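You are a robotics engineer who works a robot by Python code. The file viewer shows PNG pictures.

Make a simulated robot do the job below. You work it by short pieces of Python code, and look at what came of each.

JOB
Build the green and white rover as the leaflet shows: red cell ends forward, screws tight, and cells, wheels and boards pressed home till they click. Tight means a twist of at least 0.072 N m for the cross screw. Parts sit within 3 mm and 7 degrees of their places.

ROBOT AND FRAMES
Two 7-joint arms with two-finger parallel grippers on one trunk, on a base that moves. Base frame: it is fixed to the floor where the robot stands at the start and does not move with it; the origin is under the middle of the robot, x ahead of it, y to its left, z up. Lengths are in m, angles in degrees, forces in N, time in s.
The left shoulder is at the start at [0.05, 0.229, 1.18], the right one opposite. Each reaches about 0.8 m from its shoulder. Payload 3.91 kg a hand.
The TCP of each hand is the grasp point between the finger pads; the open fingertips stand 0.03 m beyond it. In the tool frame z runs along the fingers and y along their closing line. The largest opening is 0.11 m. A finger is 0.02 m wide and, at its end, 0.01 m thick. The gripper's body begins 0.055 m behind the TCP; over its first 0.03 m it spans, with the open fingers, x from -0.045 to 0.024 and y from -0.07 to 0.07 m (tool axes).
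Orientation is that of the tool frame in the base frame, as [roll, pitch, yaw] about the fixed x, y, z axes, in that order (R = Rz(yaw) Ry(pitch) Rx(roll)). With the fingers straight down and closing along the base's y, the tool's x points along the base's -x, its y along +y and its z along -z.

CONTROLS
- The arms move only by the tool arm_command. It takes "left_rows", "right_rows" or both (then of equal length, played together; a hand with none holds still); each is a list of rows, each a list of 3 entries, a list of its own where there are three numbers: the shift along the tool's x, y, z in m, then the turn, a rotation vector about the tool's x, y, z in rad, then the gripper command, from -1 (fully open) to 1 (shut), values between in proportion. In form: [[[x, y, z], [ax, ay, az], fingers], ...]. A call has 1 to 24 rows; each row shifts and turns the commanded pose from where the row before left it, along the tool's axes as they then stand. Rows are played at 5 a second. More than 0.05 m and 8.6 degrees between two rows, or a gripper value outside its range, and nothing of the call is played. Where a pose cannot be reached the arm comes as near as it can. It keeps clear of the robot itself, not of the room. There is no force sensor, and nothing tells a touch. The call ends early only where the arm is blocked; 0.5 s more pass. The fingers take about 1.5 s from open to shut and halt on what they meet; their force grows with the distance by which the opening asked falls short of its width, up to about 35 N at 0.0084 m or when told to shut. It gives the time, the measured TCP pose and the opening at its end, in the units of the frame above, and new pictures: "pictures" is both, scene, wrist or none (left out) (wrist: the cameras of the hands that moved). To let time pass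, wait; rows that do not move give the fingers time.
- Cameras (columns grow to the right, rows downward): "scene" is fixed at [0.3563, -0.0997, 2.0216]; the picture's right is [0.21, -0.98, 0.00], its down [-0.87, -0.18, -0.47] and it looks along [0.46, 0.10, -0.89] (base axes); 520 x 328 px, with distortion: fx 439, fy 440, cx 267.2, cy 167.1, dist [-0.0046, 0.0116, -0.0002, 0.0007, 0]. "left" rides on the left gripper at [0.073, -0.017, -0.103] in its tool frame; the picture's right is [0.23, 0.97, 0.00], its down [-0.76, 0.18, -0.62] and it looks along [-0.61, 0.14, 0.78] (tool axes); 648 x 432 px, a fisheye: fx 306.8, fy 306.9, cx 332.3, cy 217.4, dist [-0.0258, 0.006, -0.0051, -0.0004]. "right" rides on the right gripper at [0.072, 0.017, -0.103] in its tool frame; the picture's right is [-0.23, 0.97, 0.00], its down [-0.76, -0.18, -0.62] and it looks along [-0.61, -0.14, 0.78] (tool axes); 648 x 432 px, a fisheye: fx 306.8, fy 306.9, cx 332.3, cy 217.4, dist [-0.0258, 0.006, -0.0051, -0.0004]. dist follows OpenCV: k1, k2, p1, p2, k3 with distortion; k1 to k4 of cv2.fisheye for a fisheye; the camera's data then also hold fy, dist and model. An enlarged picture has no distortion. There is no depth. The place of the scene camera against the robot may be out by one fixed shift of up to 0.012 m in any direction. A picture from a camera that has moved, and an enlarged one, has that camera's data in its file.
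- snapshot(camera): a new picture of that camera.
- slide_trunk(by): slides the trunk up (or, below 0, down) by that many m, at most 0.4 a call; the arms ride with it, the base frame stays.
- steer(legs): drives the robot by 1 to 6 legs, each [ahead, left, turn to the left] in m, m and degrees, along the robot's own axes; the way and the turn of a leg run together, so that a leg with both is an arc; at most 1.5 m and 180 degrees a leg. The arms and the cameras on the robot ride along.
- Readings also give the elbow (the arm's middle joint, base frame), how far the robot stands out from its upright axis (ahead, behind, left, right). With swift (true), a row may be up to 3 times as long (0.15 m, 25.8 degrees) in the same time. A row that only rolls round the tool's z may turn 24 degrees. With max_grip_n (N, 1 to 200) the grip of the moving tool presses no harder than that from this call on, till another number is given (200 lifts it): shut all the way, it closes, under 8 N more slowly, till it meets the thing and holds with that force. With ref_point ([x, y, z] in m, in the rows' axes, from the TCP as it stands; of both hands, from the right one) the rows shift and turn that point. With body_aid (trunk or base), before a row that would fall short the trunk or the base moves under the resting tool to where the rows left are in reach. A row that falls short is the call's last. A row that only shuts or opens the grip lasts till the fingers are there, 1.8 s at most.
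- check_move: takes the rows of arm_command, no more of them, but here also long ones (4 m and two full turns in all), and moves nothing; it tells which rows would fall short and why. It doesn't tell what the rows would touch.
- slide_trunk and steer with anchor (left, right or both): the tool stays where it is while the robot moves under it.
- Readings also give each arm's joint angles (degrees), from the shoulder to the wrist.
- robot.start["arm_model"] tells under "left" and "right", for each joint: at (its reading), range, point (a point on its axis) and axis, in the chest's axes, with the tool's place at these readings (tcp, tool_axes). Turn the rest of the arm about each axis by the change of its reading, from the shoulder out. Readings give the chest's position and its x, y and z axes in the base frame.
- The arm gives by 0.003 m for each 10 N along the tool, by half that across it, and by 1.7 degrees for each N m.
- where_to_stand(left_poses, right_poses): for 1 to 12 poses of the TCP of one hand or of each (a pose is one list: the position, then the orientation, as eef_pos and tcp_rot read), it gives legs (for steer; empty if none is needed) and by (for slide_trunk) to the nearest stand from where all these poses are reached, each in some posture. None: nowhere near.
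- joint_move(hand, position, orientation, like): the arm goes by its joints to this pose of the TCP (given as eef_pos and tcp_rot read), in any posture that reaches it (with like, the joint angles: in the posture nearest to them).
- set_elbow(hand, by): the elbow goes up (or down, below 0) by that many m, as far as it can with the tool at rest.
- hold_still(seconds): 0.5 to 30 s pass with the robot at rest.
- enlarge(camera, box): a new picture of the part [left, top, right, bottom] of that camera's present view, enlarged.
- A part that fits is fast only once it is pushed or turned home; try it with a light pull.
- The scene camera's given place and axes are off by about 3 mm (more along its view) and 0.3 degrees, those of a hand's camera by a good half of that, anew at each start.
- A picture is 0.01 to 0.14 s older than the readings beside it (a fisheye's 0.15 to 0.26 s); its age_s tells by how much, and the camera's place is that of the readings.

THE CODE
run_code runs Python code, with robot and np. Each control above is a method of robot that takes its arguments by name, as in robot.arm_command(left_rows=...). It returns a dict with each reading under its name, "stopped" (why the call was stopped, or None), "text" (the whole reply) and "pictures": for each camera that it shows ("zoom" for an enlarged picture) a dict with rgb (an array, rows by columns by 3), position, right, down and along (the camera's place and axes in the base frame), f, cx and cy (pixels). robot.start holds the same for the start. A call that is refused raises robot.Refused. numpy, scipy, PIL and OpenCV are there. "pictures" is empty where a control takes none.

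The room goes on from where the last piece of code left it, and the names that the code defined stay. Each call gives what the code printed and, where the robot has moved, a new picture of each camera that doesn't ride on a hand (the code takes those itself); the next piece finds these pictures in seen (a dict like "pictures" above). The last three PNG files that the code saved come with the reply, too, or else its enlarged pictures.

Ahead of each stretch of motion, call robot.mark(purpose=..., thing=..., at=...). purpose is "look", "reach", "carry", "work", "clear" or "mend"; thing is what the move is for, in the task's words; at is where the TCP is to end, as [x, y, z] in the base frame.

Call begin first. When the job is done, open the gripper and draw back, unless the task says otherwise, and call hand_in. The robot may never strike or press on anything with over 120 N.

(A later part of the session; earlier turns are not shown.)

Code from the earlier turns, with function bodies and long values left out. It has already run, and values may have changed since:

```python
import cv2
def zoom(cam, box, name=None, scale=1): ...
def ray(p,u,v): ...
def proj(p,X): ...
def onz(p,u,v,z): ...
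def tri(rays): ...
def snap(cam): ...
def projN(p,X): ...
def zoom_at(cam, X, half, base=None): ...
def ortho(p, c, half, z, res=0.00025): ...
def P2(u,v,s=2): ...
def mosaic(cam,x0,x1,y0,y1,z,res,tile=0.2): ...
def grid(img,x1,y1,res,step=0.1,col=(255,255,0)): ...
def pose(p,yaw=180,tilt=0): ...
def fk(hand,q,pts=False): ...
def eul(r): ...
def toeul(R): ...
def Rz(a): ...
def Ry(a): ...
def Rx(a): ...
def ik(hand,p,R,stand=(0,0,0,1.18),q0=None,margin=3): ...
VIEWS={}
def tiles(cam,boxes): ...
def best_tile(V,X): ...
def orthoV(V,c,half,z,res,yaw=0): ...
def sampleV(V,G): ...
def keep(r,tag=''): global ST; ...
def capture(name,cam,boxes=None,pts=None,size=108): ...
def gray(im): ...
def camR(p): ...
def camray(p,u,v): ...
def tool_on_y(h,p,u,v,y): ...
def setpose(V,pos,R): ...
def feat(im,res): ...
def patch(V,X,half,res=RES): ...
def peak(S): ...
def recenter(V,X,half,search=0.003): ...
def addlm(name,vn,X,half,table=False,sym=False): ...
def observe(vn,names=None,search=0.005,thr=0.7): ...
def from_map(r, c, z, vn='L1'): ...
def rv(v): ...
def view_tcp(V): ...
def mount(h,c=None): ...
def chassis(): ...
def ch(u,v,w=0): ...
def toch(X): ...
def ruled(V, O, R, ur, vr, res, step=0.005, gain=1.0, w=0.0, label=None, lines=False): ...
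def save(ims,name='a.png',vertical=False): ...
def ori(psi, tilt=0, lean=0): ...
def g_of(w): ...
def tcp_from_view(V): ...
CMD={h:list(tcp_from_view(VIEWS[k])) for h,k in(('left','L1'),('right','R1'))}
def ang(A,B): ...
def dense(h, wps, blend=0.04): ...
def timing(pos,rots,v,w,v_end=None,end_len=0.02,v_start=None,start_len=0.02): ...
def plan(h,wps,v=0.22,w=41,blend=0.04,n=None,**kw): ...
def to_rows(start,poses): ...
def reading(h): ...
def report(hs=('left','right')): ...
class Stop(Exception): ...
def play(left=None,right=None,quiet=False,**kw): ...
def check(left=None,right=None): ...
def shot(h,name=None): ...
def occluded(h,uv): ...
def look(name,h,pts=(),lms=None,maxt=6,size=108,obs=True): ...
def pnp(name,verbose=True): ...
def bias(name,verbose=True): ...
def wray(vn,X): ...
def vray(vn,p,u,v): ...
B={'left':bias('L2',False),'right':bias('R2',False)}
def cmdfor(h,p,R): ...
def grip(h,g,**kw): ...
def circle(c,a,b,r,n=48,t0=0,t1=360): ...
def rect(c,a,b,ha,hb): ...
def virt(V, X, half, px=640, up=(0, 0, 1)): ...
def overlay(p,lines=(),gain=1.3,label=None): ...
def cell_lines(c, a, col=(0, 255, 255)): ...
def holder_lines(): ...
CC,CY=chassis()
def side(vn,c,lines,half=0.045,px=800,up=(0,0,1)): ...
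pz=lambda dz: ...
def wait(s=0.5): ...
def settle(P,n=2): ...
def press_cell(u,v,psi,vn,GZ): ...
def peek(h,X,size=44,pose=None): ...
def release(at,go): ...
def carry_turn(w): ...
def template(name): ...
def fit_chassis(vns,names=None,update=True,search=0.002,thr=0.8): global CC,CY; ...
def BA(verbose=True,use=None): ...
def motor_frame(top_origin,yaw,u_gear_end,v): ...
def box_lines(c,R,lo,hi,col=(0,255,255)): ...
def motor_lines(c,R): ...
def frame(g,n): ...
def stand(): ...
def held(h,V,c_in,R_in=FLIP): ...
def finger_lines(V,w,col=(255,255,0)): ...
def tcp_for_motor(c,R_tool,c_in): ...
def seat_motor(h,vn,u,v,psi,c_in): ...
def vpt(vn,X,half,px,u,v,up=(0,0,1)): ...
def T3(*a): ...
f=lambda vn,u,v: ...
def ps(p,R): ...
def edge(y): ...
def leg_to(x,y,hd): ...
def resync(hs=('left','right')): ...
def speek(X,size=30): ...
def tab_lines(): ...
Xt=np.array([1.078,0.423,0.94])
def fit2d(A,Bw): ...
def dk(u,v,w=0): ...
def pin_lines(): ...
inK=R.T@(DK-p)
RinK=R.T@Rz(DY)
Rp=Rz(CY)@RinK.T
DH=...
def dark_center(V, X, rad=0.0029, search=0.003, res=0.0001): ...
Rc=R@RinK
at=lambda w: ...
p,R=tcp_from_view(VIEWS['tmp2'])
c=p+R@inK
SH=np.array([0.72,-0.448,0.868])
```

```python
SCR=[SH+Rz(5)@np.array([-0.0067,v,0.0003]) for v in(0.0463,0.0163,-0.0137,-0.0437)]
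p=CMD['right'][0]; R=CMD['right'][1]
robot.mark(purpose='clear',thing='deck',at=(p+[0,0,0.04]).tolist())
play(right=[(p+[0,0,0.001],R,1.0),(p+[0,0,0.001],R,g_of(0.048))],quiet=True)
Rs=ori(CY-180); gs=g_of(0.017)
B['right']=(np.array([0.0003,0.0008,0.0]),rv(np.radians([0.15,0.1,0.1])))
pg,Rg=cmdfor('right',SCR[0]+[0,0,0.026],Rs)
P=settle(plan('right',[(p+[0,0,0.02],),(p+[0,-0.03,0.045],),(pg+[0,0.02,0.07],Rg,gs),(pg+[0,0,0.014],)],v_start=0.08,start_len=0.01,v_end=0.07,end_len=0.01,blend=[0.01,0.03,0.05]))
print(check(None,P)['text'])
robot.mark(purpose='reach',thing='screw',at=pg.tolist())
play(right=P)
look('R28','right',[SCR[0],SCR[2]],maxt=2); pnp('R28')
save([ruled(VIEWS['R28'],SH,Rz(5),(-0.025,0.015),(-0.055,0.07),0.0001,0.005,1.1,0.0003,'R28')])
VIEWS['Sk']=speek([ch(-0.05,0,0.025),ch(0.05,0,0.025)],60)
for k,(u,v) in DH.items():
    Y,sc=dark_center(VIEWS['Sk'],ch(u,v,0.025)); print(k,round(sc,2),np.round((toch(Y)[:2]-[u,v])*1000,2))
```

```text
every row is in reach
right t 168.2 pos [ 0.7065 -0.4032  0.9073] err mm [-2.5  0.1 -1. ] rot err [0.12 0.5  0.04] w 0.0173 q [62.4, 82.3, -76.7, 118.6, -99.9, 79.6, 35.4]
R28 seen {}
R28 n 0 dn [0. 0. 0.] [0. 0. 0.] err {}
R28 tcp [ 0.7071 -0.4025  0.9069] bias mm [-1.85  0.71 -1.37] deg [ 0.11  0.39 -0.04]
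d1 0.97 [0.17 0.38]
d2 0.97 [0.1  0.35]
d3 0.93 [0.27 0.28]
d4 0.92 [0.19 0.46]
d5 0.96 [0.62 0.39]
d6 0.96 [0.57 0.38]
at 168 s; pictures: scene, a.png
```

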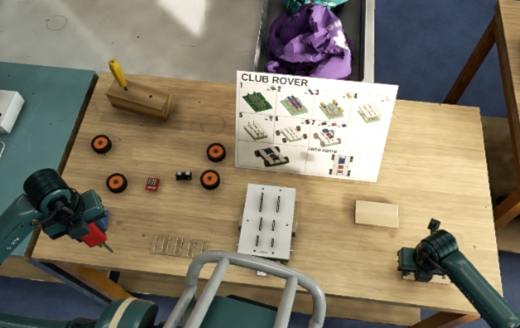

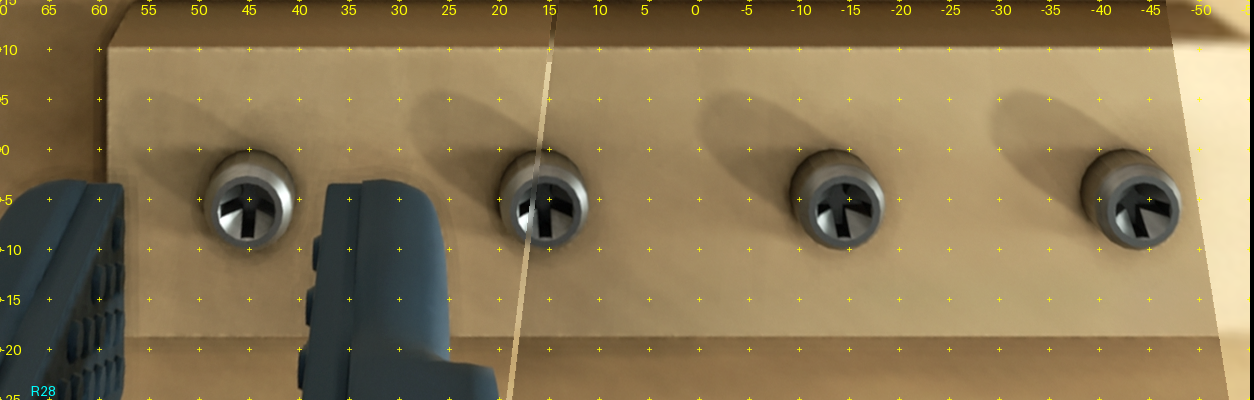

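```python
b,dR=bias('R28',False); B['right']=(b+np.array([-0.0001,0.001,0.0009]),dR)
pg,Rg=cmdfor('right',SCR[0]+[0,0,0.0259],Rs)
play(right=settle(plan('right',[(pg+[0,0,0.007],Rg),(pg,)],v=0.035,blend=0.003),1)); grip('right',1.0,max_grip_n=12)
VIEWS['tmp']=peek('right',[SCR[0]],50)
robot.mark(purpose='carry',thing='screw',at=(pg+[0,0,0.02]).tolist())
play(right=settle(plan('right',[(pg+[0,0,0.02],)],v=0.04)))
VIEWS['tmp2']=peek('right',[SCR[0]+[0,0,0.018]],50)
VIEWS['tmp3']=speek([SCR[0]+[0,0,0.018]],20)
save([side('tmp',SCR[0],[],0.012,500,up=(-1,0,0)),side('tmp2',SCR[0]+[0,0,0.018],[],0.012,500,up=(-1,0,0)),side('tmp3',SCR[0]+[0,0,0.018],[],0.025,500)])
```

```text
right t 169.3 pos [ 0.7102 -0.4035  0.8941] err mm [-1.   0.7 -0.6] rot err [ 0.14  0.09 -0.09] w 0.0173 q [61.0, 81.5, -77.5, 117.3, -101.5, 77.4, 35.3]
right t 170.5 pos [ 0.7104 -0.4032  0.8941] err mm [-0.8  1.  -0.6] rot err [ 0.13  0.19 -0.09] w 0.008 q [61.0, 81.3, -77.5, 117.3, -101.5, 77.5, 35.4]
right t 171.8 pos [ 0.7112 -0.4025  0.9147] err mm [-0.   1.7  0. ] rot err [ 0.13  0.19 -0.09] w 0.008 q [62.7, 82.2, -75.6, 118.3, -99.4, 80.4, 35.1]
at 172 s; pictures: scene, a.png
```

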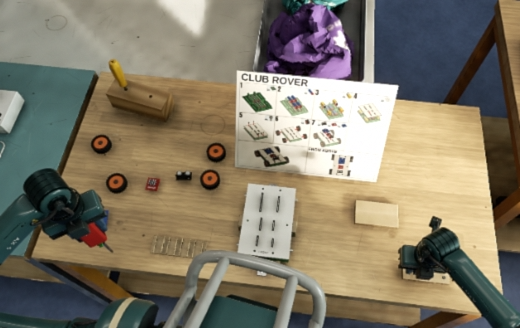

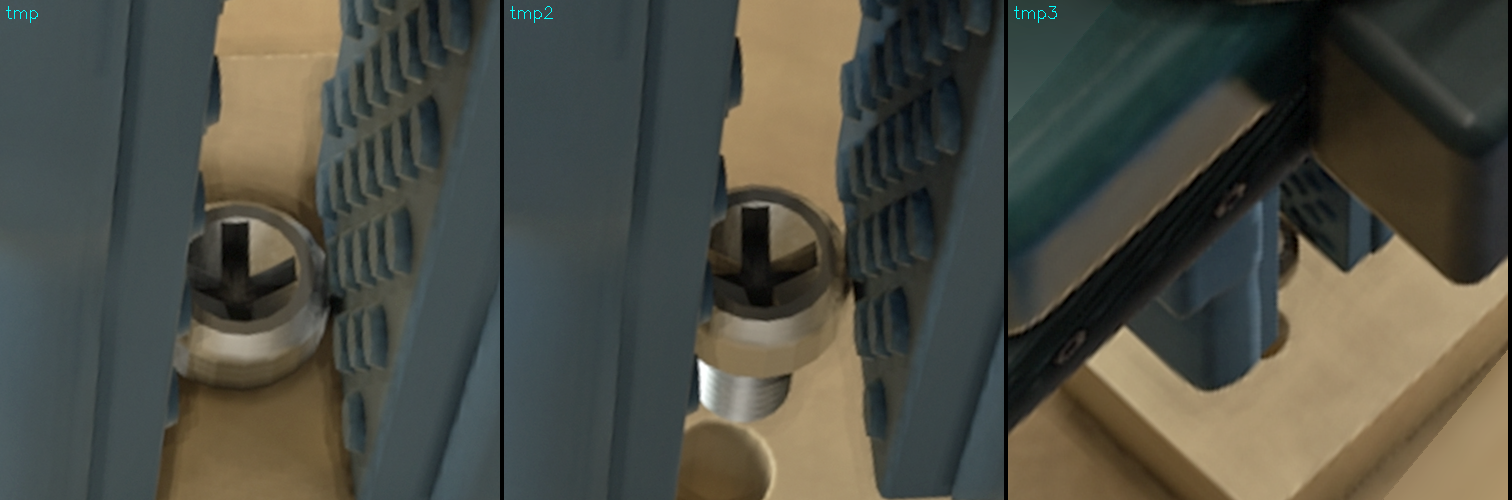

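```python
DW=0.025; SL=0.0388
CC=ch(0.0003,0.0004,0)
def screw_lines(top,a=(0,0,-1),col=(0,255,255)):
    a=np.array(a,float); b=np.cross(a,[1,0,0]); b/=np.linalg.norm(b); c=np.cross(a,b)
    return [(circle(top,b,c,0.0036),col),(circle(top+a*0.0036,b,c,0.0044),col),(circle(top+a*0.0128,b,c,0.0024),col)]
def hole_lines(k,col=(255,255,0)): return [(circle(ch(*DH[k],DW),[1,0,0],[0,1,0],0.003),col)]
def to_hole(k,pre=()):
    hov,Rh=cmdfor('right',ch(*DH[k],DW+0.003+SL),Rs)
    p=CMD['right'][0]
    robot.mark(purpose='carry',thing='screw',at=hov.tolist())
    play(right=settle(plan('right',list(pre)+[(np.r_[p[:2]+0.12*(hov[:2]-p[:2]),0.975],Rh),(hov+[0,0,0.03],),(hov,)],v_start=0.07,start_len=0.012,v_end=0.06,end_len=0.008,blend=[0.008]*len(pre)+[0.04,0.025])))
def fit_deck(vn,names,update=True,w=DW):
    # place of the deck as this view sees it (position only, yaw from several holes)
    global CC,CY
    A=[];D=[];info={}
    for k in names:
        X=ch(*DH[k],w)
        if not any(10<projN(p,X)[0]<p['rgb'].shape[1]-10 and 10<projN(p,X)[1]<p['rgb'].shape[0]-10 for p in VIEWS[vn]['z']): continue
        Y,sc=dark_center(VIEWS[vn],X); d=(toch(Y)[:2]-DH[k]); info[k]=(round(sc,2),np.round(d*1000,2).tolist())
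        if sc>0.85: A.append(DH[k]); D.append(d)
    print(vn,'holes',info); return np.mean(D,0) if D else None
B['right']=(np.array([0.0003,0.0008,0.0005]),B['right'][1])
to_hole('d2')
def screw_look(vn,k):
    X=ch(*DH[k],DW); other={'d1':'d2','d2':'d1','d5':'d6','d6':'d5'}[k]
    V=peek('right',[X+[0,0,0.007]],44); V['z']+=peek('right',[ch(*DH[other],DW)],44)['z']; setpose(V,V['pos'],V['R']); VIEWS[vn]=V
    VIEWS['sl']=peek('left',[X+[0,0,0.007]],24)
    p,R=tcp_from_view(V); top=p+R@np.array([0,0,0.0259]); print('screw model in chassis',toch(top)[:2]-DH[k],toch(top)[2]); bias(vn); fit_deck(vn,[k,other],False)
    save([side(vn,X+[0,0,0.007],screw_lines(top)+hole_lines(k),0.012,600,up=-Rz(CY)[:,0]),side('sl',X+[0,0,0.007],screw_lines(top)+hole_lines(k),0.014,600)])
screw_look('R29','d2')
```

```text
right t 175.7 pos [0.8477 0.0177 0.9547] err mm [ 0.1 -0.8  0.2] rot err [ 0.13  0.19 -0.09] w 0.008 q [80.7, 1.2, -81.2, 63.3, -102.4, 93.3, 59.7]
screw model in chassis [ 0.0001 -0.0009] 0.04009831576571354
R29 tcp [0.848  0.0184 0.9542] bias mm [ 0.38 -0.06 -0.3 ] deg [ 0.12  0.14 -0.17]
R29 holes {'d2': (0.34, [-1.32, 2.6]), 'd1': (0.96, [-0.47, -0.83])}
at 176 s; pictures: scene, a.png
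```

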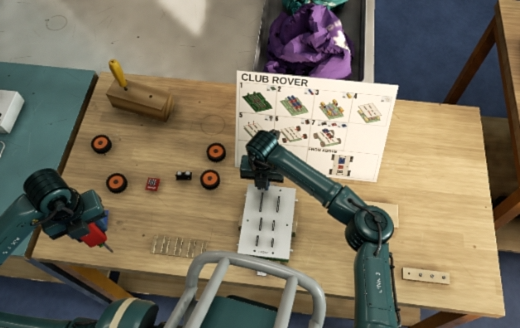

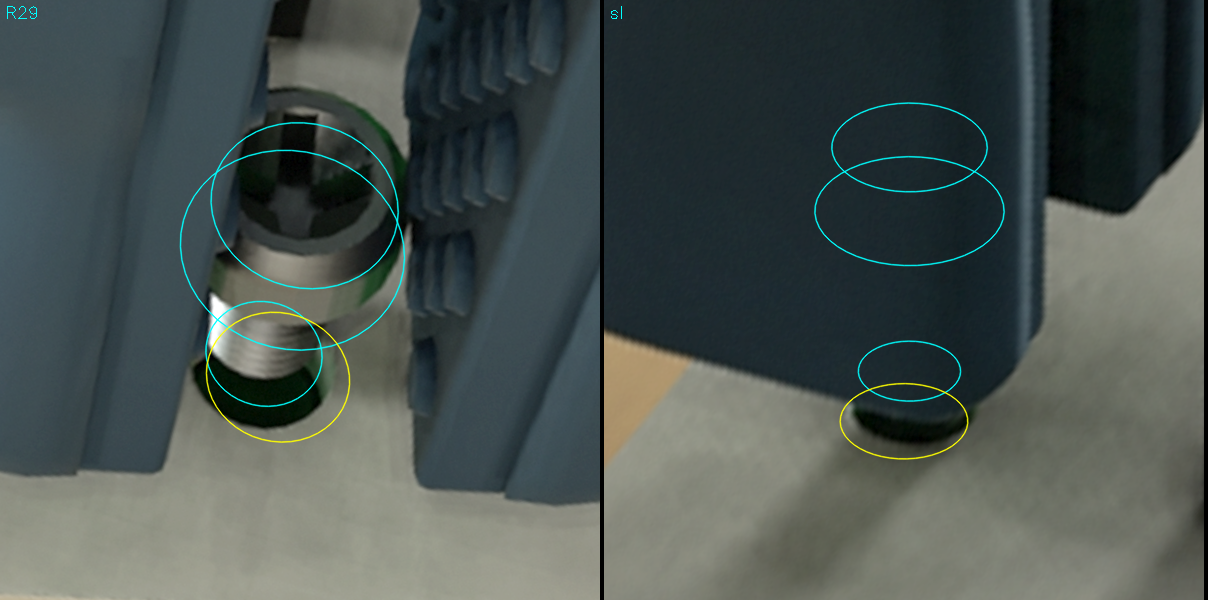

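```python
def chv(du,dv,dw=0): return Rz(CY)@np.array([du,dv,dw])
def screw_down(du,dv,dz):
    p,R=CMD['right']; q=p+chv(du,dv)
    robot.mark(purpose='carry',thing='screw',at=(q+[0,0,-dz]).tolist())
    play(right=settle([(q+[0,0,-0.0005],R,1.0),(q+[0,0,-0.0015],R,1.0),(q+[0,0,-0.004],R,1.0),(q+[0,0,-dz],R,1.0)]))
screw_down(0.0007,-0.00015,0.0073)
screw_look('R30','d2')
```

```text
right t 176.9 pos [0.8468 0.0178 0.9484] err mm [-1.5 -0.6  1.2] rot err [ 0.03  0.18 -0.09] w 0.008 q [80.2, 0.8, -81.6, 62.7, -102.8, 92.7, 59.5]
screw model in chassis [ 0.0003 -0.0006] 0.03454680095659678
R30 tcp [0.8481 0.0188 0.9486] bias mm [-0.19  0.41  1.45] deg [-0.03  0.16 -0.21]
R30 holes {'d2': (-1, [-3.68, -1.33]), 'd1': (0.95, [-1.25, -1.21])}
at 177 s; pictures: scene, a.png
```

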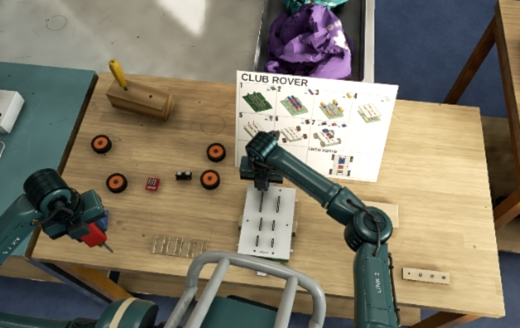

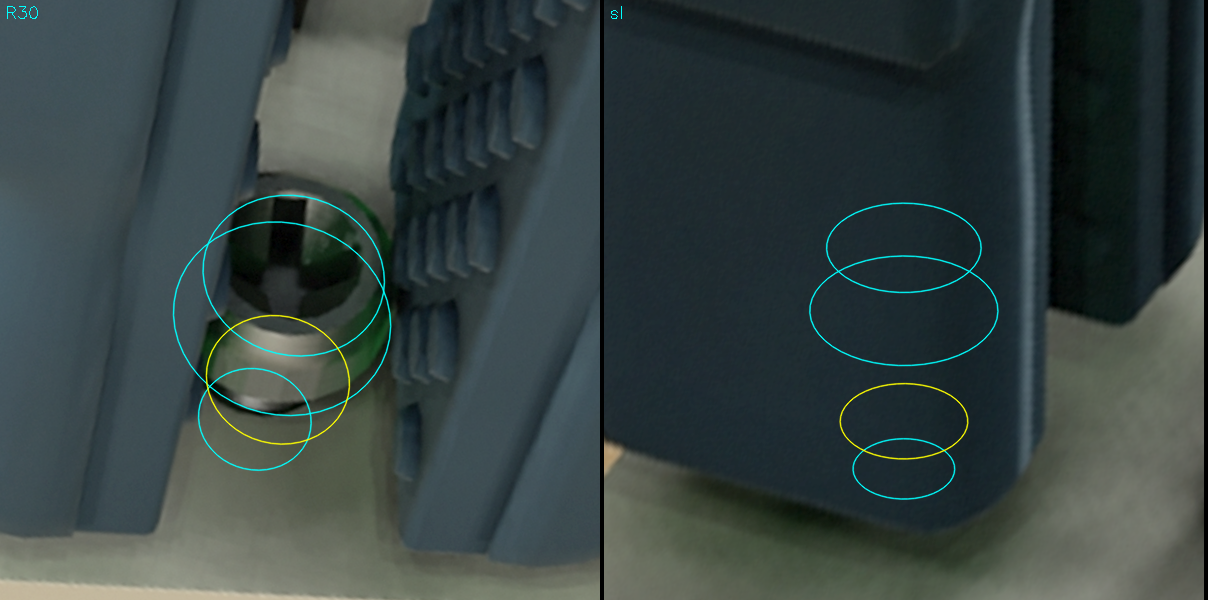

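```python
def screw_release(k):
    p,R=CMD['right']
    robot.mark(purpose='clear',thing='screw',at=(p+[0,0,0.001]).tolist())
    play(right=settle([(p+[0,0,0.001],R,1.0),(p+[0,0,0.001],R,gs)],2))
screw_release('d2')
X=ch(*DH['d2'],DW)
VIEWS['tmp']=peek('right',[X+[0,0,0.007]],44); VIEWS['tmp2']=speek([X],16)
save([side('tmp',X+[0,0,0.007],hole_lines('d2'),0.012,600,up=-Rz(CY)[:,0]),side('tmp2',X+[0,0,0.007],hole_lines('d2'),0.02,600)])
```

```text
right t 178.0 pos [0.8475 0.0192 0.9462] err mm [-0.8  0.8 -2. ] rot err [ 0.03  0.18 -0.09] w 0.0173 q [80.1, 0.8, -81.7, 62.6, -102.8, 92.6, 59.5]
at 178 s; pictures: scene, a.png
```

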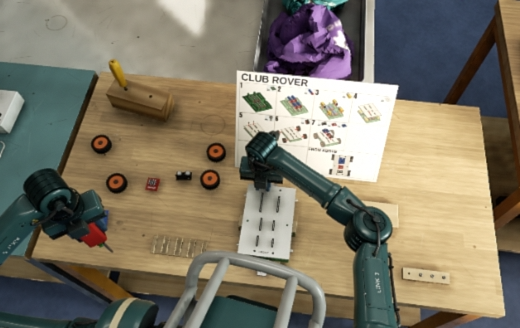

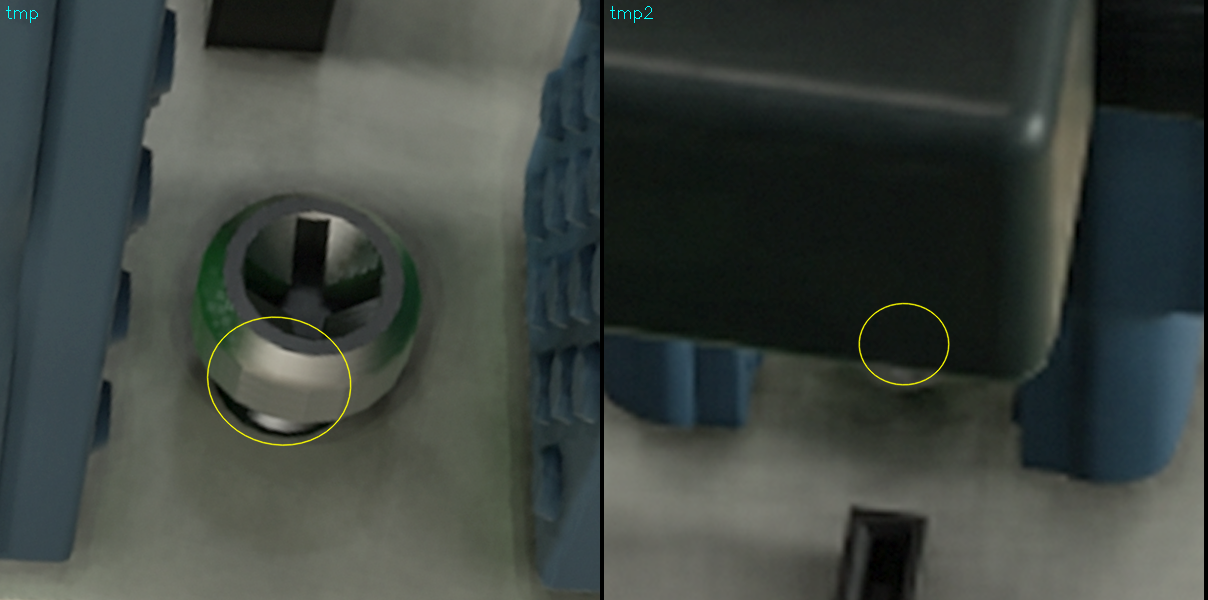

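```python
def fetch_screw(i):
    B['right']=(np.array([-0.0012,0.0012,-0.0003]),rv(np.radians([0.12,0.25,-0.05])))
    pg,Rg=cmdfor('right',SCR[i]+[0,0,0.0258],Rs); p=CMD['right'][0]
    robot.mark(purpose='reach',thing='screw',at=pg.tolist())
    play(right=settle(plan('right',[(p+[0,0,0.018],),(np.r_[p[:2]+0.1*(pg[:2]-p[:2]),0.98],),(pg+[0,0.01,0.06],Rg,gs),(pg,)],v_start=0.08,start_len=0.01,v_end=0.045,end_len=0.01,blend=[0.008,0.03,0.04]),1))
    grip('right',1.0,max_grip_n=12)
    if not 0.006<ST['right_width']<0.0095: raise Stop('grip width')
    B['right']=(np.array([0.0,0.0002,0.0]),rv(np.radians([0.1,0.15,-0.1])))
    return [(CMD['right'][0]+[0,0,0.022],)]
to_hole('d6',fetch_screw(1)); screw_look('R31','d6')
```

```text
right t 181.7 pos [ 0.7119 -0.4327  0.8933] err mm [-1.2  0.8 -1.1] rot err [ 0.04  0.04 -0.11] w 0.0173 q [61.6, 84.3, -78.1, 114.4, -99.6, 76.1, 29.6]
right t 182.9 pos [ 0.7123 -0.4328  0.8933] err mm [-0.8  0.7 -1.1] rot err [ 0.14  0.05 -0.11] w 0.0083 q [61.5, 84.3, -78.0, 114.3, -99.5, 76.1, 29.5]
right t 186.6 pos [0.67   0.003  0.9544] err mm [-0.4 -0.4 -0.6] rot err [ 0.02 -0.06 -0.16] w 0.0079 q [76.7, 10.1, -83.7, 107.2, -101.6, 97.6, 94.3]
screw model in chassis [0.0006 0.0004] 0.040616751362761876
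R31 tcp [0.6708 0.0041 0.9547] bias mm [ 0.46  0.66 -0.28] deg [ 0.08 -0.07 -0.22]
R31 holes {'d6': (-1, [2.03, -3.74]), 'd5': (0.95, [-0.17, -1.17])}
at 187 s; pictures: scene, a.png
```

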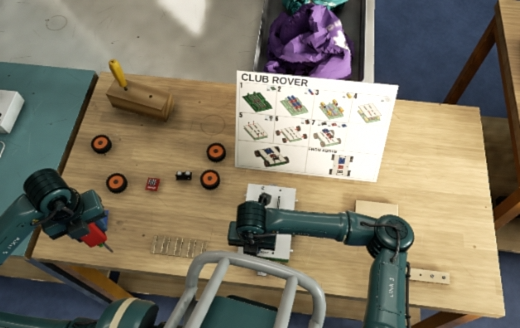

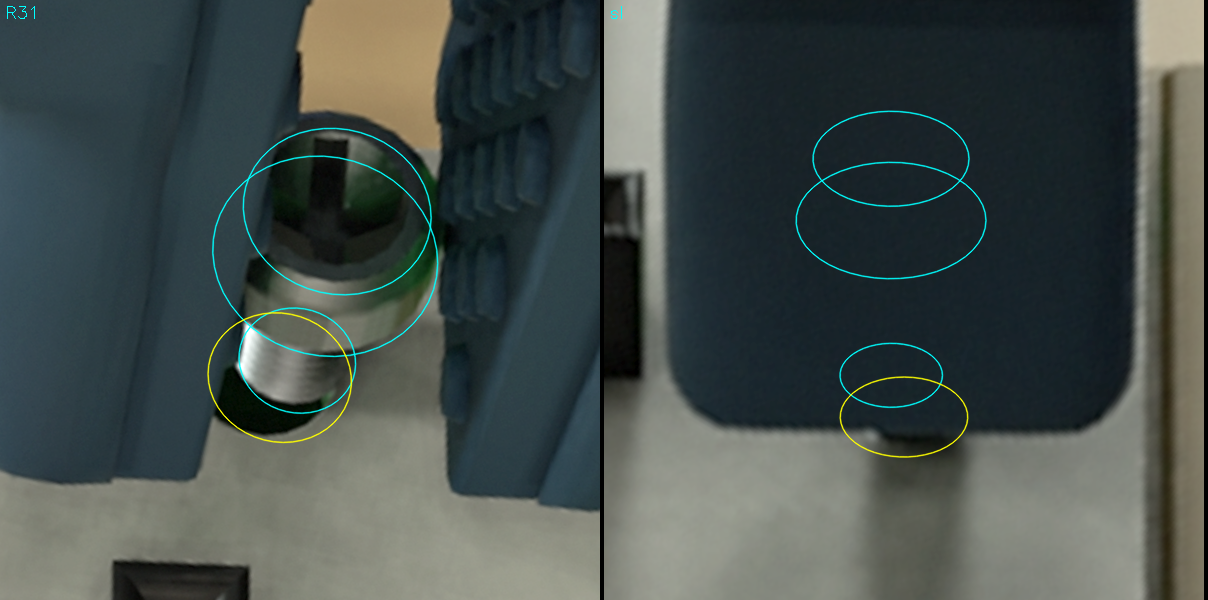

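```python
def screw_check(k):
    X=ch(*DH[k],DW); VIEWS['tmp']=peek('right',[X+[0,0,0.005]],44)
    p,R=tcp_from_view(VIEWS['tmp']); print('tip height over deck',toch(p)[2]-DW-0.03)
    return side('tmp',X+[0,0,0.007],hole_lines(k),0.012,500,up=-Rz(CY)[:,0])
screw_down(-0.00035,-0.0015,0.0075)
save([screw_check('d6')])
```

```text
right t 187.9 pos [0.6701 0.0034 0.9486] err mm [-0.1  1.5  1.1] rot err [ 0.12 -0.05 -0.16] w 0.0079 q [76.2, 10.3, -84.3, 107.1, -102.4, 97.0, 94.0]
tip height over deck 0.005281057174668355
at 188 s; pictures: scene, a.png
```

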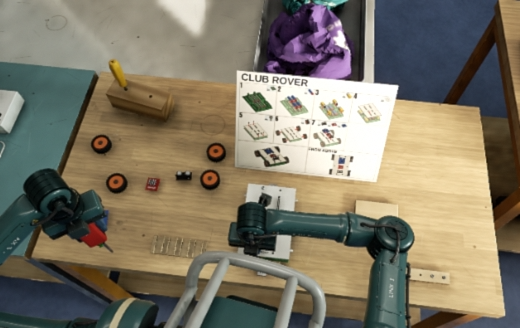

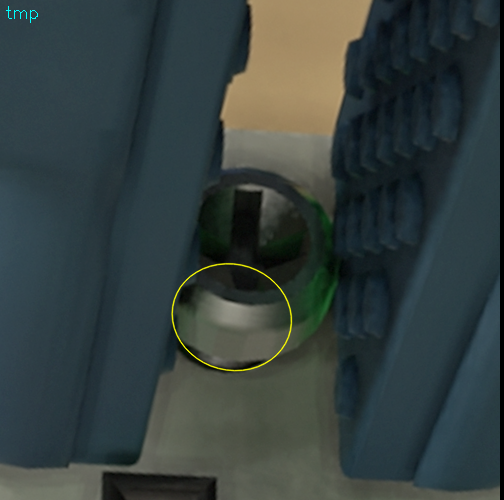

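```python
screw_release('d6'); save([screw_check('d6')],'b.png')
to_hole('d1',fetch_screw(2)); screw_look('R32','d1')
VIEWS['tmp2']=peek('right',[ch(*DH['d3'],DW),ch(*DH['d4'],DW)],40); fit_deck('tmp2',['d3','d4'])
```

```text
right t 189.2 pos [0.6712 0.0033 0.9473] err mm [ 1.   1.4 -1.2] rot err [ 0.12 -0.05 -0.16] w 0.0169 q [76.1, 10.3, -84.4, 107.3, -102.5, 96.9, 94.2]
tip height over deck 0.003977806226411237
right t 192.9 pos [ 0.7145 -0.4635  0.8938] err mm [-1.2 -0.1 -0.6] rot err [ 0.14  0.05 -0.11] w 0.0171 q [61.7, 86.7, -78.8, 110.5, -97.7, 74.5, 23.4]
right t 194.0 pos [ 0.7148 -0.4631  0.894 ] err mm [-0.9  0.3 -0.4] rot err [ 0.04  0.04 -0.11] w 0.0082 q [61.7, 86.6, -78.7, 110.5, -97.8, 74.6, 23.5]
right t 197.9 pos [ 0.851  -0.0283  0.9551] err mm [-1.1  0.4  0.1] rot err [ 0.12 -0.05 -0.16] w 0.0081 q [80.5, 9.2, -81.4, 70.7, -101.4, 93.4, 59.1]
screw model in chassis [0.     0.0009] 0.04054172995976046
R32 tcp [ 0.852  -0.0276  0.9546] bias mm [-0.11  1.08 -0.36] deg [ 0.08 -0.03 -0.25]
R32 holes {'d1': (-1, [1.73, -3.72]), 'd2': (0.48, [0.85, -2.68])}
tmp2 holes {'d3': (-1, [-3.28, 3.15]), 'd4': (0.17, [-2.23, -1.63])}
at 198 s; pictures: scene, b.png, a.png
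```

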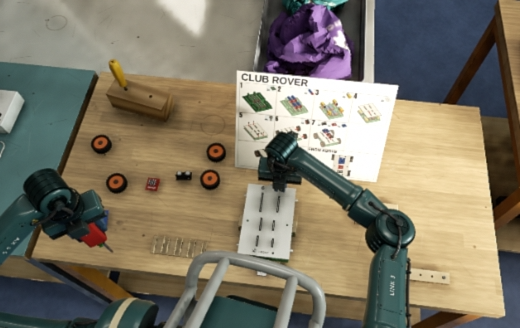

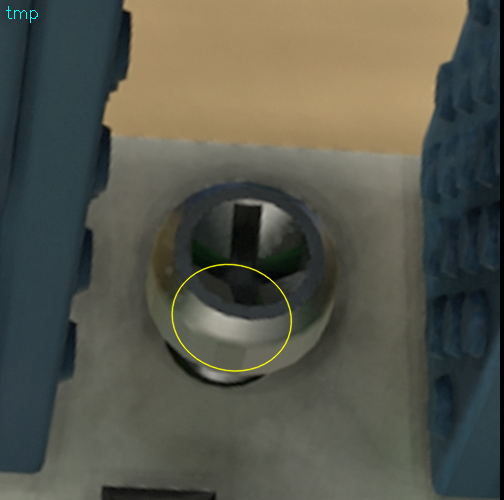

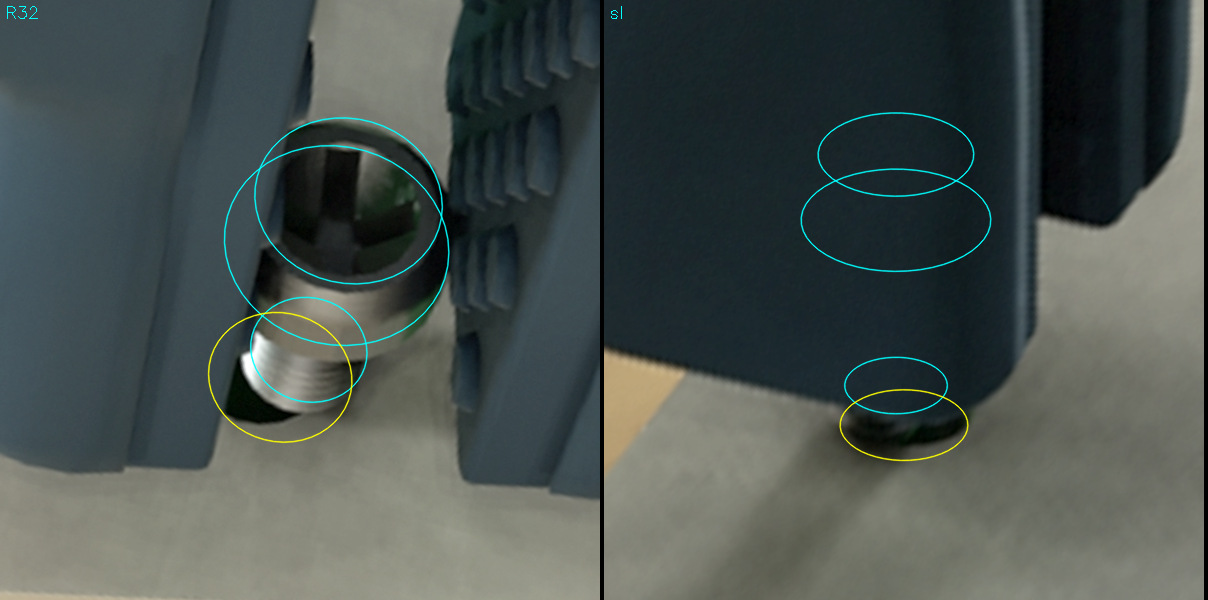

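```python
screw_down(-0.0011,-0.0018,0.0075)
save([screw_check('d1')])
```

```text
right t 199.2 pos [ 0.8502 -0.0294  0.9488] err mm [-1.   1.2  1.3] rot err [ 0.11  0.05 -0.26] w 0.0081 q [79.9, 9.6, -81.8, 71.2, -101.7, 92.9, 59.2]
tip height over deck 0.005159293830615794
at 199 s; pictures: scene, a.png
```

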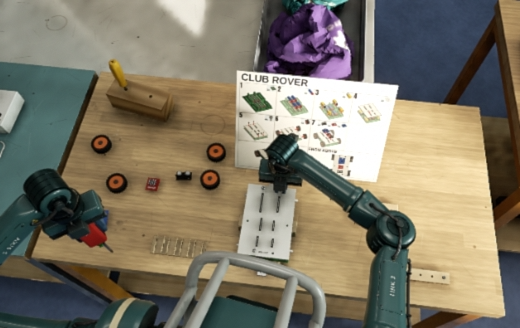

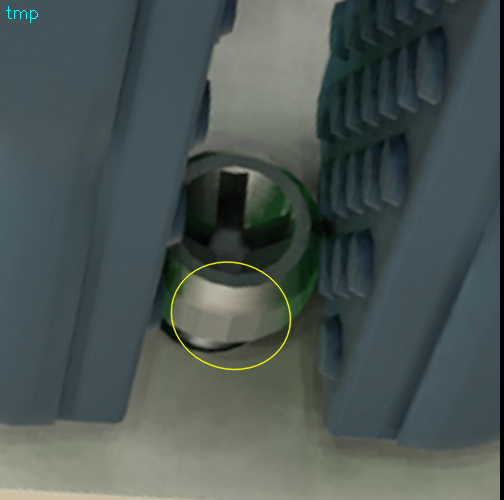

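```python
screw_release('d1'); save([screw_check('d1')],'b.png')
to_hole('d5',fetch_screw(3)); screw_look('R33','d5')
```

```text
right t 200.3 pos [ 0.8499 -0.0295  0.9469] err mm [-1.3  1.1 -1.6] rot err [ 0.11  0.05 -0.26] w 0.0169 q [79.8, 9.6, -81.8, 71.3, -101.8, 92.8, 59.3]
tip height over deck 0.00412074023481572
right t 204.1 pos [ 0.7164 -0.4931  0.8948] err mm [-1.9  0.2  0.4] rot err [ 0.13  0.15 -0.21] w 0.0169 q [61.8, 88.4, -78.8, 106.5, -95.8, 73.9, 17.6]
right t 205.2 pos [ 0.7163 -0.4929  0.8948] err mm [-2.   0.4  0.4] rot err [ 0.03  0.14 -0.21] w 0.008 q [61.8, 88.4, -78.8, 106.5, -95.9, 73.9, 17.7]
right t 208.9 pos [ 0.6755 -0.0444  0.9546] err mm [ 0.9  0.  -0.4] rot err [ 0.01  0.04 -0.36] w 0.0079 q [75.8, 19.1, -83.2, 113.9, -101.6, 97.4, 92.1]
screw model in chassis [0.0016 0.0009] 0.04034859743069651
R33 tcp [ 0.676  -0.0431  0.9544] bias mm [ 1.43  1.3  -0.55] deg [-0.01 -0.   -0.39]
R33 holes {'d5': (0.34, [3.5, 2.78]), 'd6': (0.51, [1.91, -0.81])}
at 209 s; pictures: scene, b.png, a.png
```

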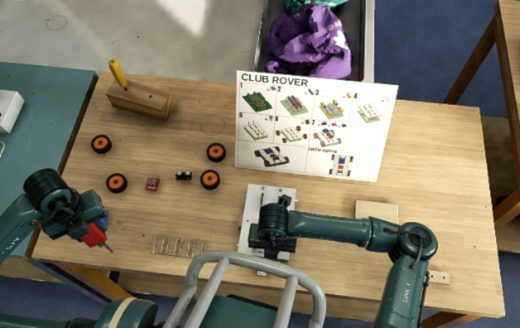

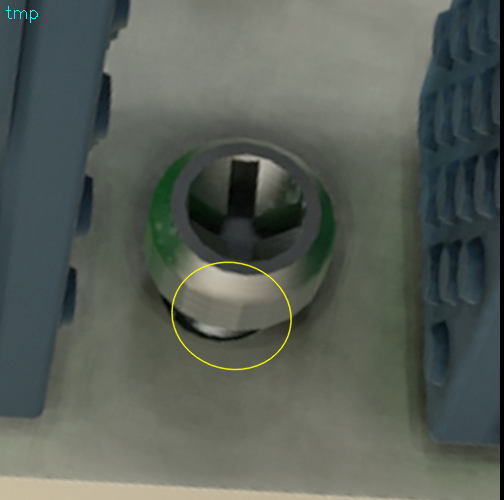

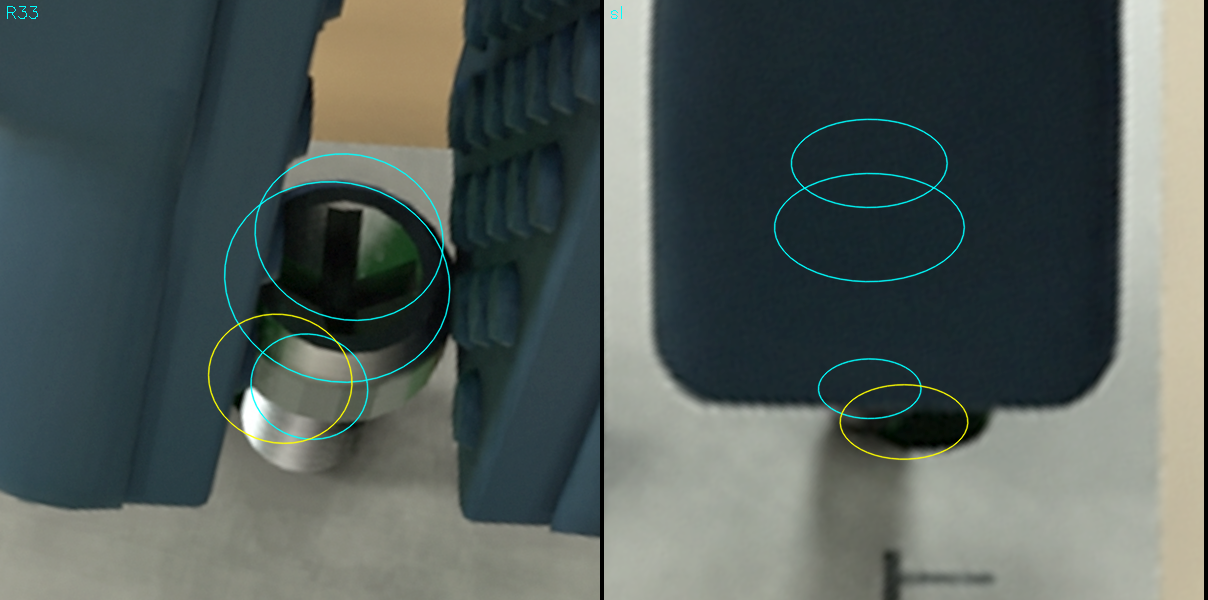

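```python
SOCK={'ctl':[(0.046,0.023,0.0273),(0.046,-0.023,0.0224)],'drv':[(-0.016,0.017,0.0172),(-0.016,-0.017,0.0134)],'sen':[(-0.063,0.020,0.01335),(-0.063,-0.020,0.01085)]}
SW=0.0083
def sock_lines(col=(255,255,0)): return [(rect(ch(u,v,DW+SW),Rz(CY)[:,0],Rz(CY)[:,1],h,0.0027),col) for L in SOCK.values() for u,v,h in L]
VIEWS['tmp']=peek('right',[ch(-0.063,-0.02,DW+SW),ch(-0.063,0.02,DW+SW)],70)
save([ruled(VIEWS['tmp'],CC,Rz(CY),(-0.08,-0.046),(-0.03,0.03),0.00007,0.005,1.8,DW+SW)])
```

```text
at 209 s; pictures: a.png
```

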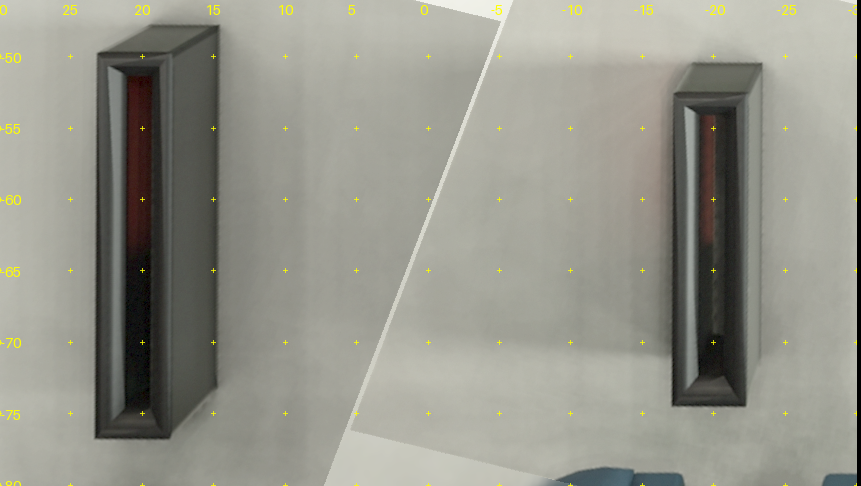

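```python
p,R=CMD['right']; q=p+chv(-0.0029,-0.0007)
play(right=settle([((p+q)/2,R,1.0),(q,R,1.0)]))
screw_look('R34','d5')
```

```text
right t 209.8 pos [ 0.6708 -0.0454  0.9549] err mm [-1.  -0.  -0.1] rot err [ 0.01  0.04 -0.26] w 0.0079 q [75.7, 19.3, -83.2, 114.8, -101.6, 97.5, 92.6]
screw model in chassis [-0.0024  0.0001] 0.04100522615179602
R34 tcp [ 0.6721 -0.0442  0.9551] bias mm [0.34 1.14 0.11] deg [-0.03  0.01 -0.31]
R34 holes {'d5': (0.38, [-1.32, 2.97]), 'd6': (0.49, [0.59, -0.49])}
at 210 s; pictures: scene, a.png
```

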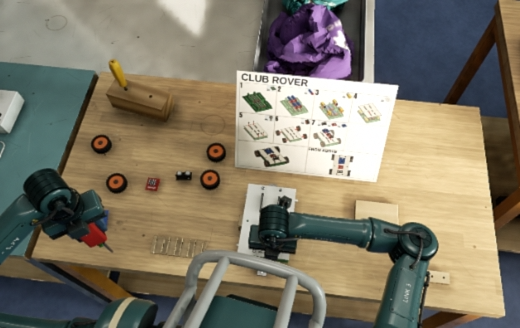

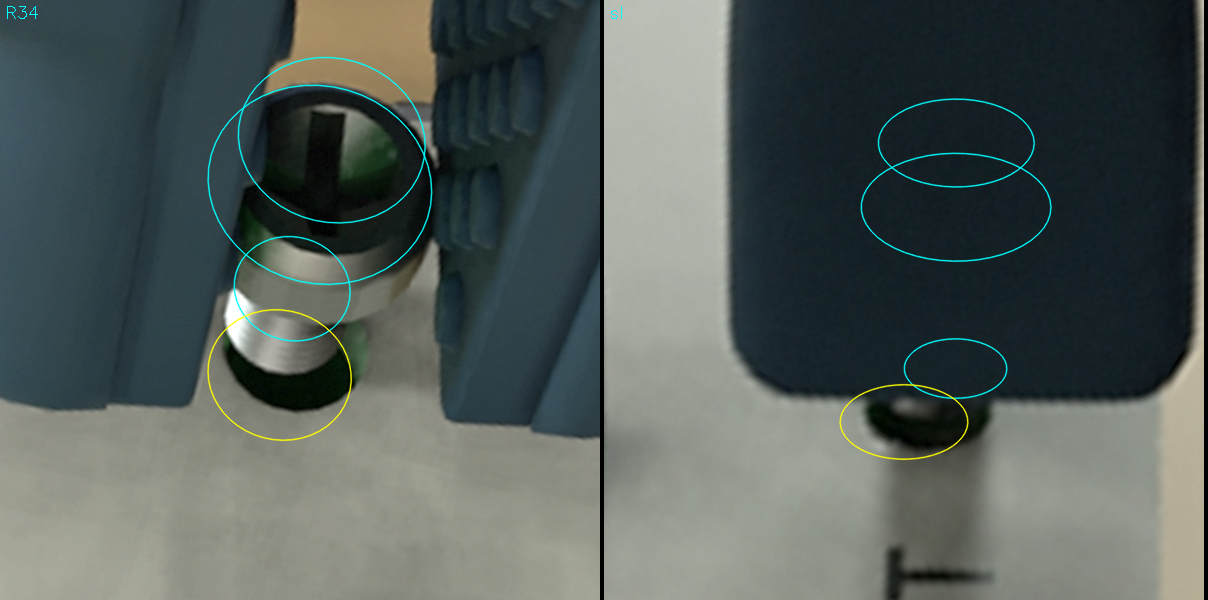

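```python
screw_down(-0.0001,0.0006,0.0075)
save([screw_check('d5')])
```

```text
right t 211.1 pos [ 0.6717 -0.0442  0.9498] err mm [0.1 0.6 2.3] rot err [-0.06 -0.27 -0.26] w 0.0081 q [75.1, 19.1, -83.9, 114.6, -102.7, 97.0, 92.7]
tip height over deck 0.006072257448424143
at 211 s; pictures: scene, a.png
```

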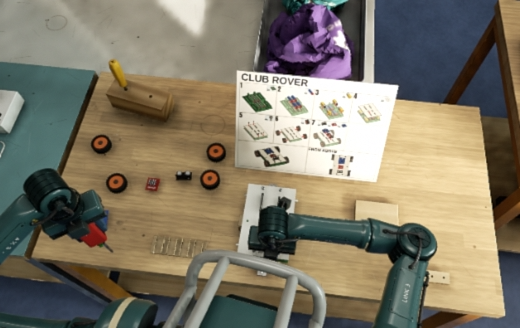

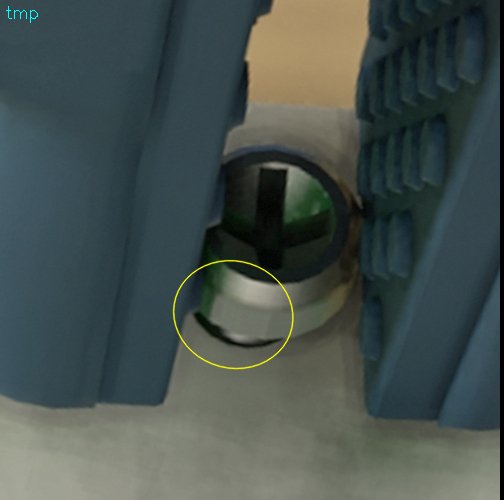

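```python
X,e=T3(vpt('Sd1',Xt,0.025,500,239,253),vpt('L23',Xt,0.025,500,261,271,up=(-1,0,0))); p,R=tcp_from_view(VIEWS['L23']); TIPD=R.T@(X-p); print(X,e,TIPD)
HOLE_D=T3(vpt('Sd1',Xt,0.025,500,247,379),vpt('L23',Xt,0.025,500,261,304,up=(-1,0,0))); print(HOLE_D)
def fakeview(h,p,R):
    t,Rm=mount(h); b=dict(VIEWS['R24' if h=='right' else 'L1']['base']); Rc=R@Rm
    b.update(position=np.array(p)+R@t,right=Rc[:,0],down=Rc[:,1],along=Rc[:,2]); return b
for pos,psi in (((0.70,-0.24,0.98),15),((0.72,-0.24,0.98),25),((0.74,-0.24,0.99),30),((0.72,-0.24,1.01),20),((0.75,-0.24,0.97),20)):
    b=fakeview('right',pos,ori(psi)); print(pos,psi,[(np.round(projN(b,ch(*DH[k],DW+0.008))).astype(int).tolist(),bool(occluded('right',projN(b,ch(*DH[k],DW+0.008))))) for k in('d1','d2','d5','d6')], np.round(ik('right',pos,ori(psi),stand(),[85,53,-67,127,-80,100,-110])[0]))
for k in('d1','d2','d5','d6'):
    print(k,np.round(ik('left',ch(*DH[k],DW+0.008+0.168),ori(185),stand(),[90,20,-80,90,-90,100,70])[0]))
```

```text
[1.0792 0.4245 0.9371] [0.5 0.5] [-0.0014 -0.0002  0.1708]
(array([1.0782, 0.4235, 0.919 ]), array([0.1, 0.1]))
(0.7, -0.24, 0.98) 15 [([526, 292], True), ([557, 286], True), ([593, 139], False), ([624, 144], False)] [  76.   58.  -77.  127.  -95.   96. -123.]
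(0.72, -0.24, 0.98) 25 [([502, 303], True), ([533, 301], True), ([591, 157], False), ([618, 168], False)] [  77.   56.  -77.  123.  -95.   96. -136.]
(0.74, -0.24, 0.99) 30 [([493, 294], True), ([523, 295], True), ([588, 149], False), ([613, 165], False)] [  78.   54.  -76.  118.  -94.   97. -143.]
(0.72, -0.24, 1.01) 20 [([509, 271], True), ([539, 269], True), ([575, 121], False), ([606, 131], False)] [  79.   56.  -74.  123.  -91.   99. -130.]
(0.75, -0.24, 0.97) 20 [([536, 280], True), ([568, 277], True), ([618, 108], False), ([645, 122], False)] [  76.   53.  -78.  116.  -97.   94. -135.]
d1 [ 95.   5. -79.  65. -90. 102.  62.]
d2 [ 95.  13. -79.  72. -89. 103.  61.]
d5 [ 95.  13. -77. 108. -81. 102.  98.]
d6 [ 95.  22. -76. 115. -79. 102.  96.]
at 211 s; pictures: none, as the robot has not moved
```

```python
res=[]
for x in np.arange(0.70,0.86,0.02):
  for z in (0.98,1.0,1.03,1.06):
    for psi in (-10,0,10,20,30,40):
      for tilt in (0,-15,-25):
        pos=(x,-0.24,z); b=fakeview('right',pos,ori(psi,tilt)); uv=np.array([projN(b,ch(*DH[k],DW+0.008)) for k in('d1','d2','d5','d6')])
        rad=np.hypot(uv[:,0]-332,uv[:,1]-217).max(); marg=np.min((226+(535-np.minimum(uv[:,0],535))*0.165)-uv[:,1])
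        if rad<275 and marg>12 and uv[:,1].min()>25:
            d=max(np.linalg.norm(b['position']-ch(*DH[k],DW)) for k in('d1','d2','d5','d6'))
            res.append((round(d,3),round(x,2),z,psi,tilt,int(rad),int(marg),np.round(b['position'],2)))
res.sort(key=lambda r:r[0]); 
for r_ in res[:14]: print(r_)
```

```text
(np.float64(0.395), np.float64(0.76), 1.0, 40, -25, 272, 20, array([ 0.67, -0.3 ,  1.06]))
(np.float64(0.405), np.float64(0.74), 1.0, 40, -25, 256, 15, array([ 0.65, -0.3 ,  1.06]))
(np.float64(0.407), np.float64(0.72), 1.0, 30, -25, 272, 18, array([ 0.62, -0.28,  1.06]))
(np.float64(0.407), np.float64(0.76), 1.03, 40, -25, 267, 42, array([ 0.67, -0.3 ,  1.09]))
(np.float64(0.413), np.float64(0.78), 1.06, 40, -15, 268, 33, array([ 0.7 , -0.29,  1.14]))
(np.float64(0.417), np.float64(0.74), 1.03, 40, -25, 251, 36, array([ 0.65, -0.3 ,  1.09]))
(np.float64(0.418), np.float64(0.7), 1.0, 30, -25, 256, 13, array([ 0.6 , -0.28,  1.06]))
(np.float64(0.419), np.float64(0.72), 1.03, 30, -25, 267, 40, array([ 0.62, -0.28,  1.09]))
(np.float64(0.421), np.float64(0.76), 1.06, 40, -15, 253, 26, array([ 0.68, -0.29,  1.14]))
(np.float64(0.421), np.float64(0.76), 1.06, 40, -25, 263, 62, array([ 0.67, -0.3 ,  1.12]))
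(np.float64(0.422), np.float64(0.74), 1.06, 30, -15, 267, 31, array([ 0.65, -0.27,  1.14]))
(np.float64(0.427), np.float64(0.72), 1.03, 40, -25, 234, 31, array([ 0.63, -0.3 ,  1.09]))
(np.float64(0.429), np.float64(0.74), 1.06, 40, -15, 238, 19, array([ 0.66, -0.29,  1.14]))
(np.float64(0.43), np.float64(0.7), 1.03, 30, -25, 251, 34, array([ 0.6 , -0.28,  1.09]))
at 211 s; pictures: none, as the robot has not moved
```

```python
screw_release('d5'); save([screw_check('d5')],'b.png')
p=CMD['right'][0]
PR=plan('right',[(p+[0,0,0.02],),([0.69,-0.12,1.0],ori(-150)),([0.72,-0.21,1.01],ori(-60,-5)),([0.735,-0.24,1.015],ori(33,-25),g_of(0.075))],v_start=0.08,start_len=0.01,blend=[0.01,0.03,0.02])
Rdv=ori(185); HT=DW+0.009
hov=ch(*DH['d6'],HT+0.005)-Rdv@TIPD
PL=plan('left',[(hov+[-0.01,0.05,0.035],ori(187)),(hov+[0,0,0.025],Rdv),(hov,)],v=0.15,v_end=0.06,end_len=0.01,blend=[0.02,0.012])
PL=[(CMD['left'][0],CMD['left'][1],1.0)]*(len(PR)-len(PL))+PL
print(len(PR),check(PL,PR)['text'])
robot.mark(purpose='carry',thing='screwdriver',at=hov.tolist())
play(settle(PL),PR)
save([shot('left')['rgb'],shot('right')['rgb']])
```

```text
right t 212.2 pos [ 0.6711 -0.0438  0.9482] err mm [-0.5  1.  -0.3] rot err [-0.06 -0.27 -0.26] w 0.017 q [75.1, 19.1, -83.9, 114.7, -102.7, 97.0, 92.8]
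tip height over deck 0.004936253295384205
28 left hand would fall short: row 21, 22, 23, 24 (row 21: joint 2 at its end (1 is at the shoulder); short by 0.007 m and 1.0 degrees; the last pose is in reach with the trunk moved by -0.15 m; with body_aid the robot looks for a place from which the rows are in reach)
left t 218.2 pos [0.6617 0.0559 1.1328] err mm [-10.   52.4  34.8] rot err [-0.31  0.07  2.7 ] w 0.0418 q [-65.5, 146.6, 92.1, 117.4, -64.4, 93.9, 89.4]
right t 218.2 pos [ 0.7288 -0.2303  1.0136] err mm [-6.2  9.7 -1.4] rot err [  1.71   6.42 -27.69] w 0.0575 q [82.9, 62.2, -79.1, 134.4, -106.2, 85.7, -109.1]
at 218 s; pictures: scene, b.png, a.png
```

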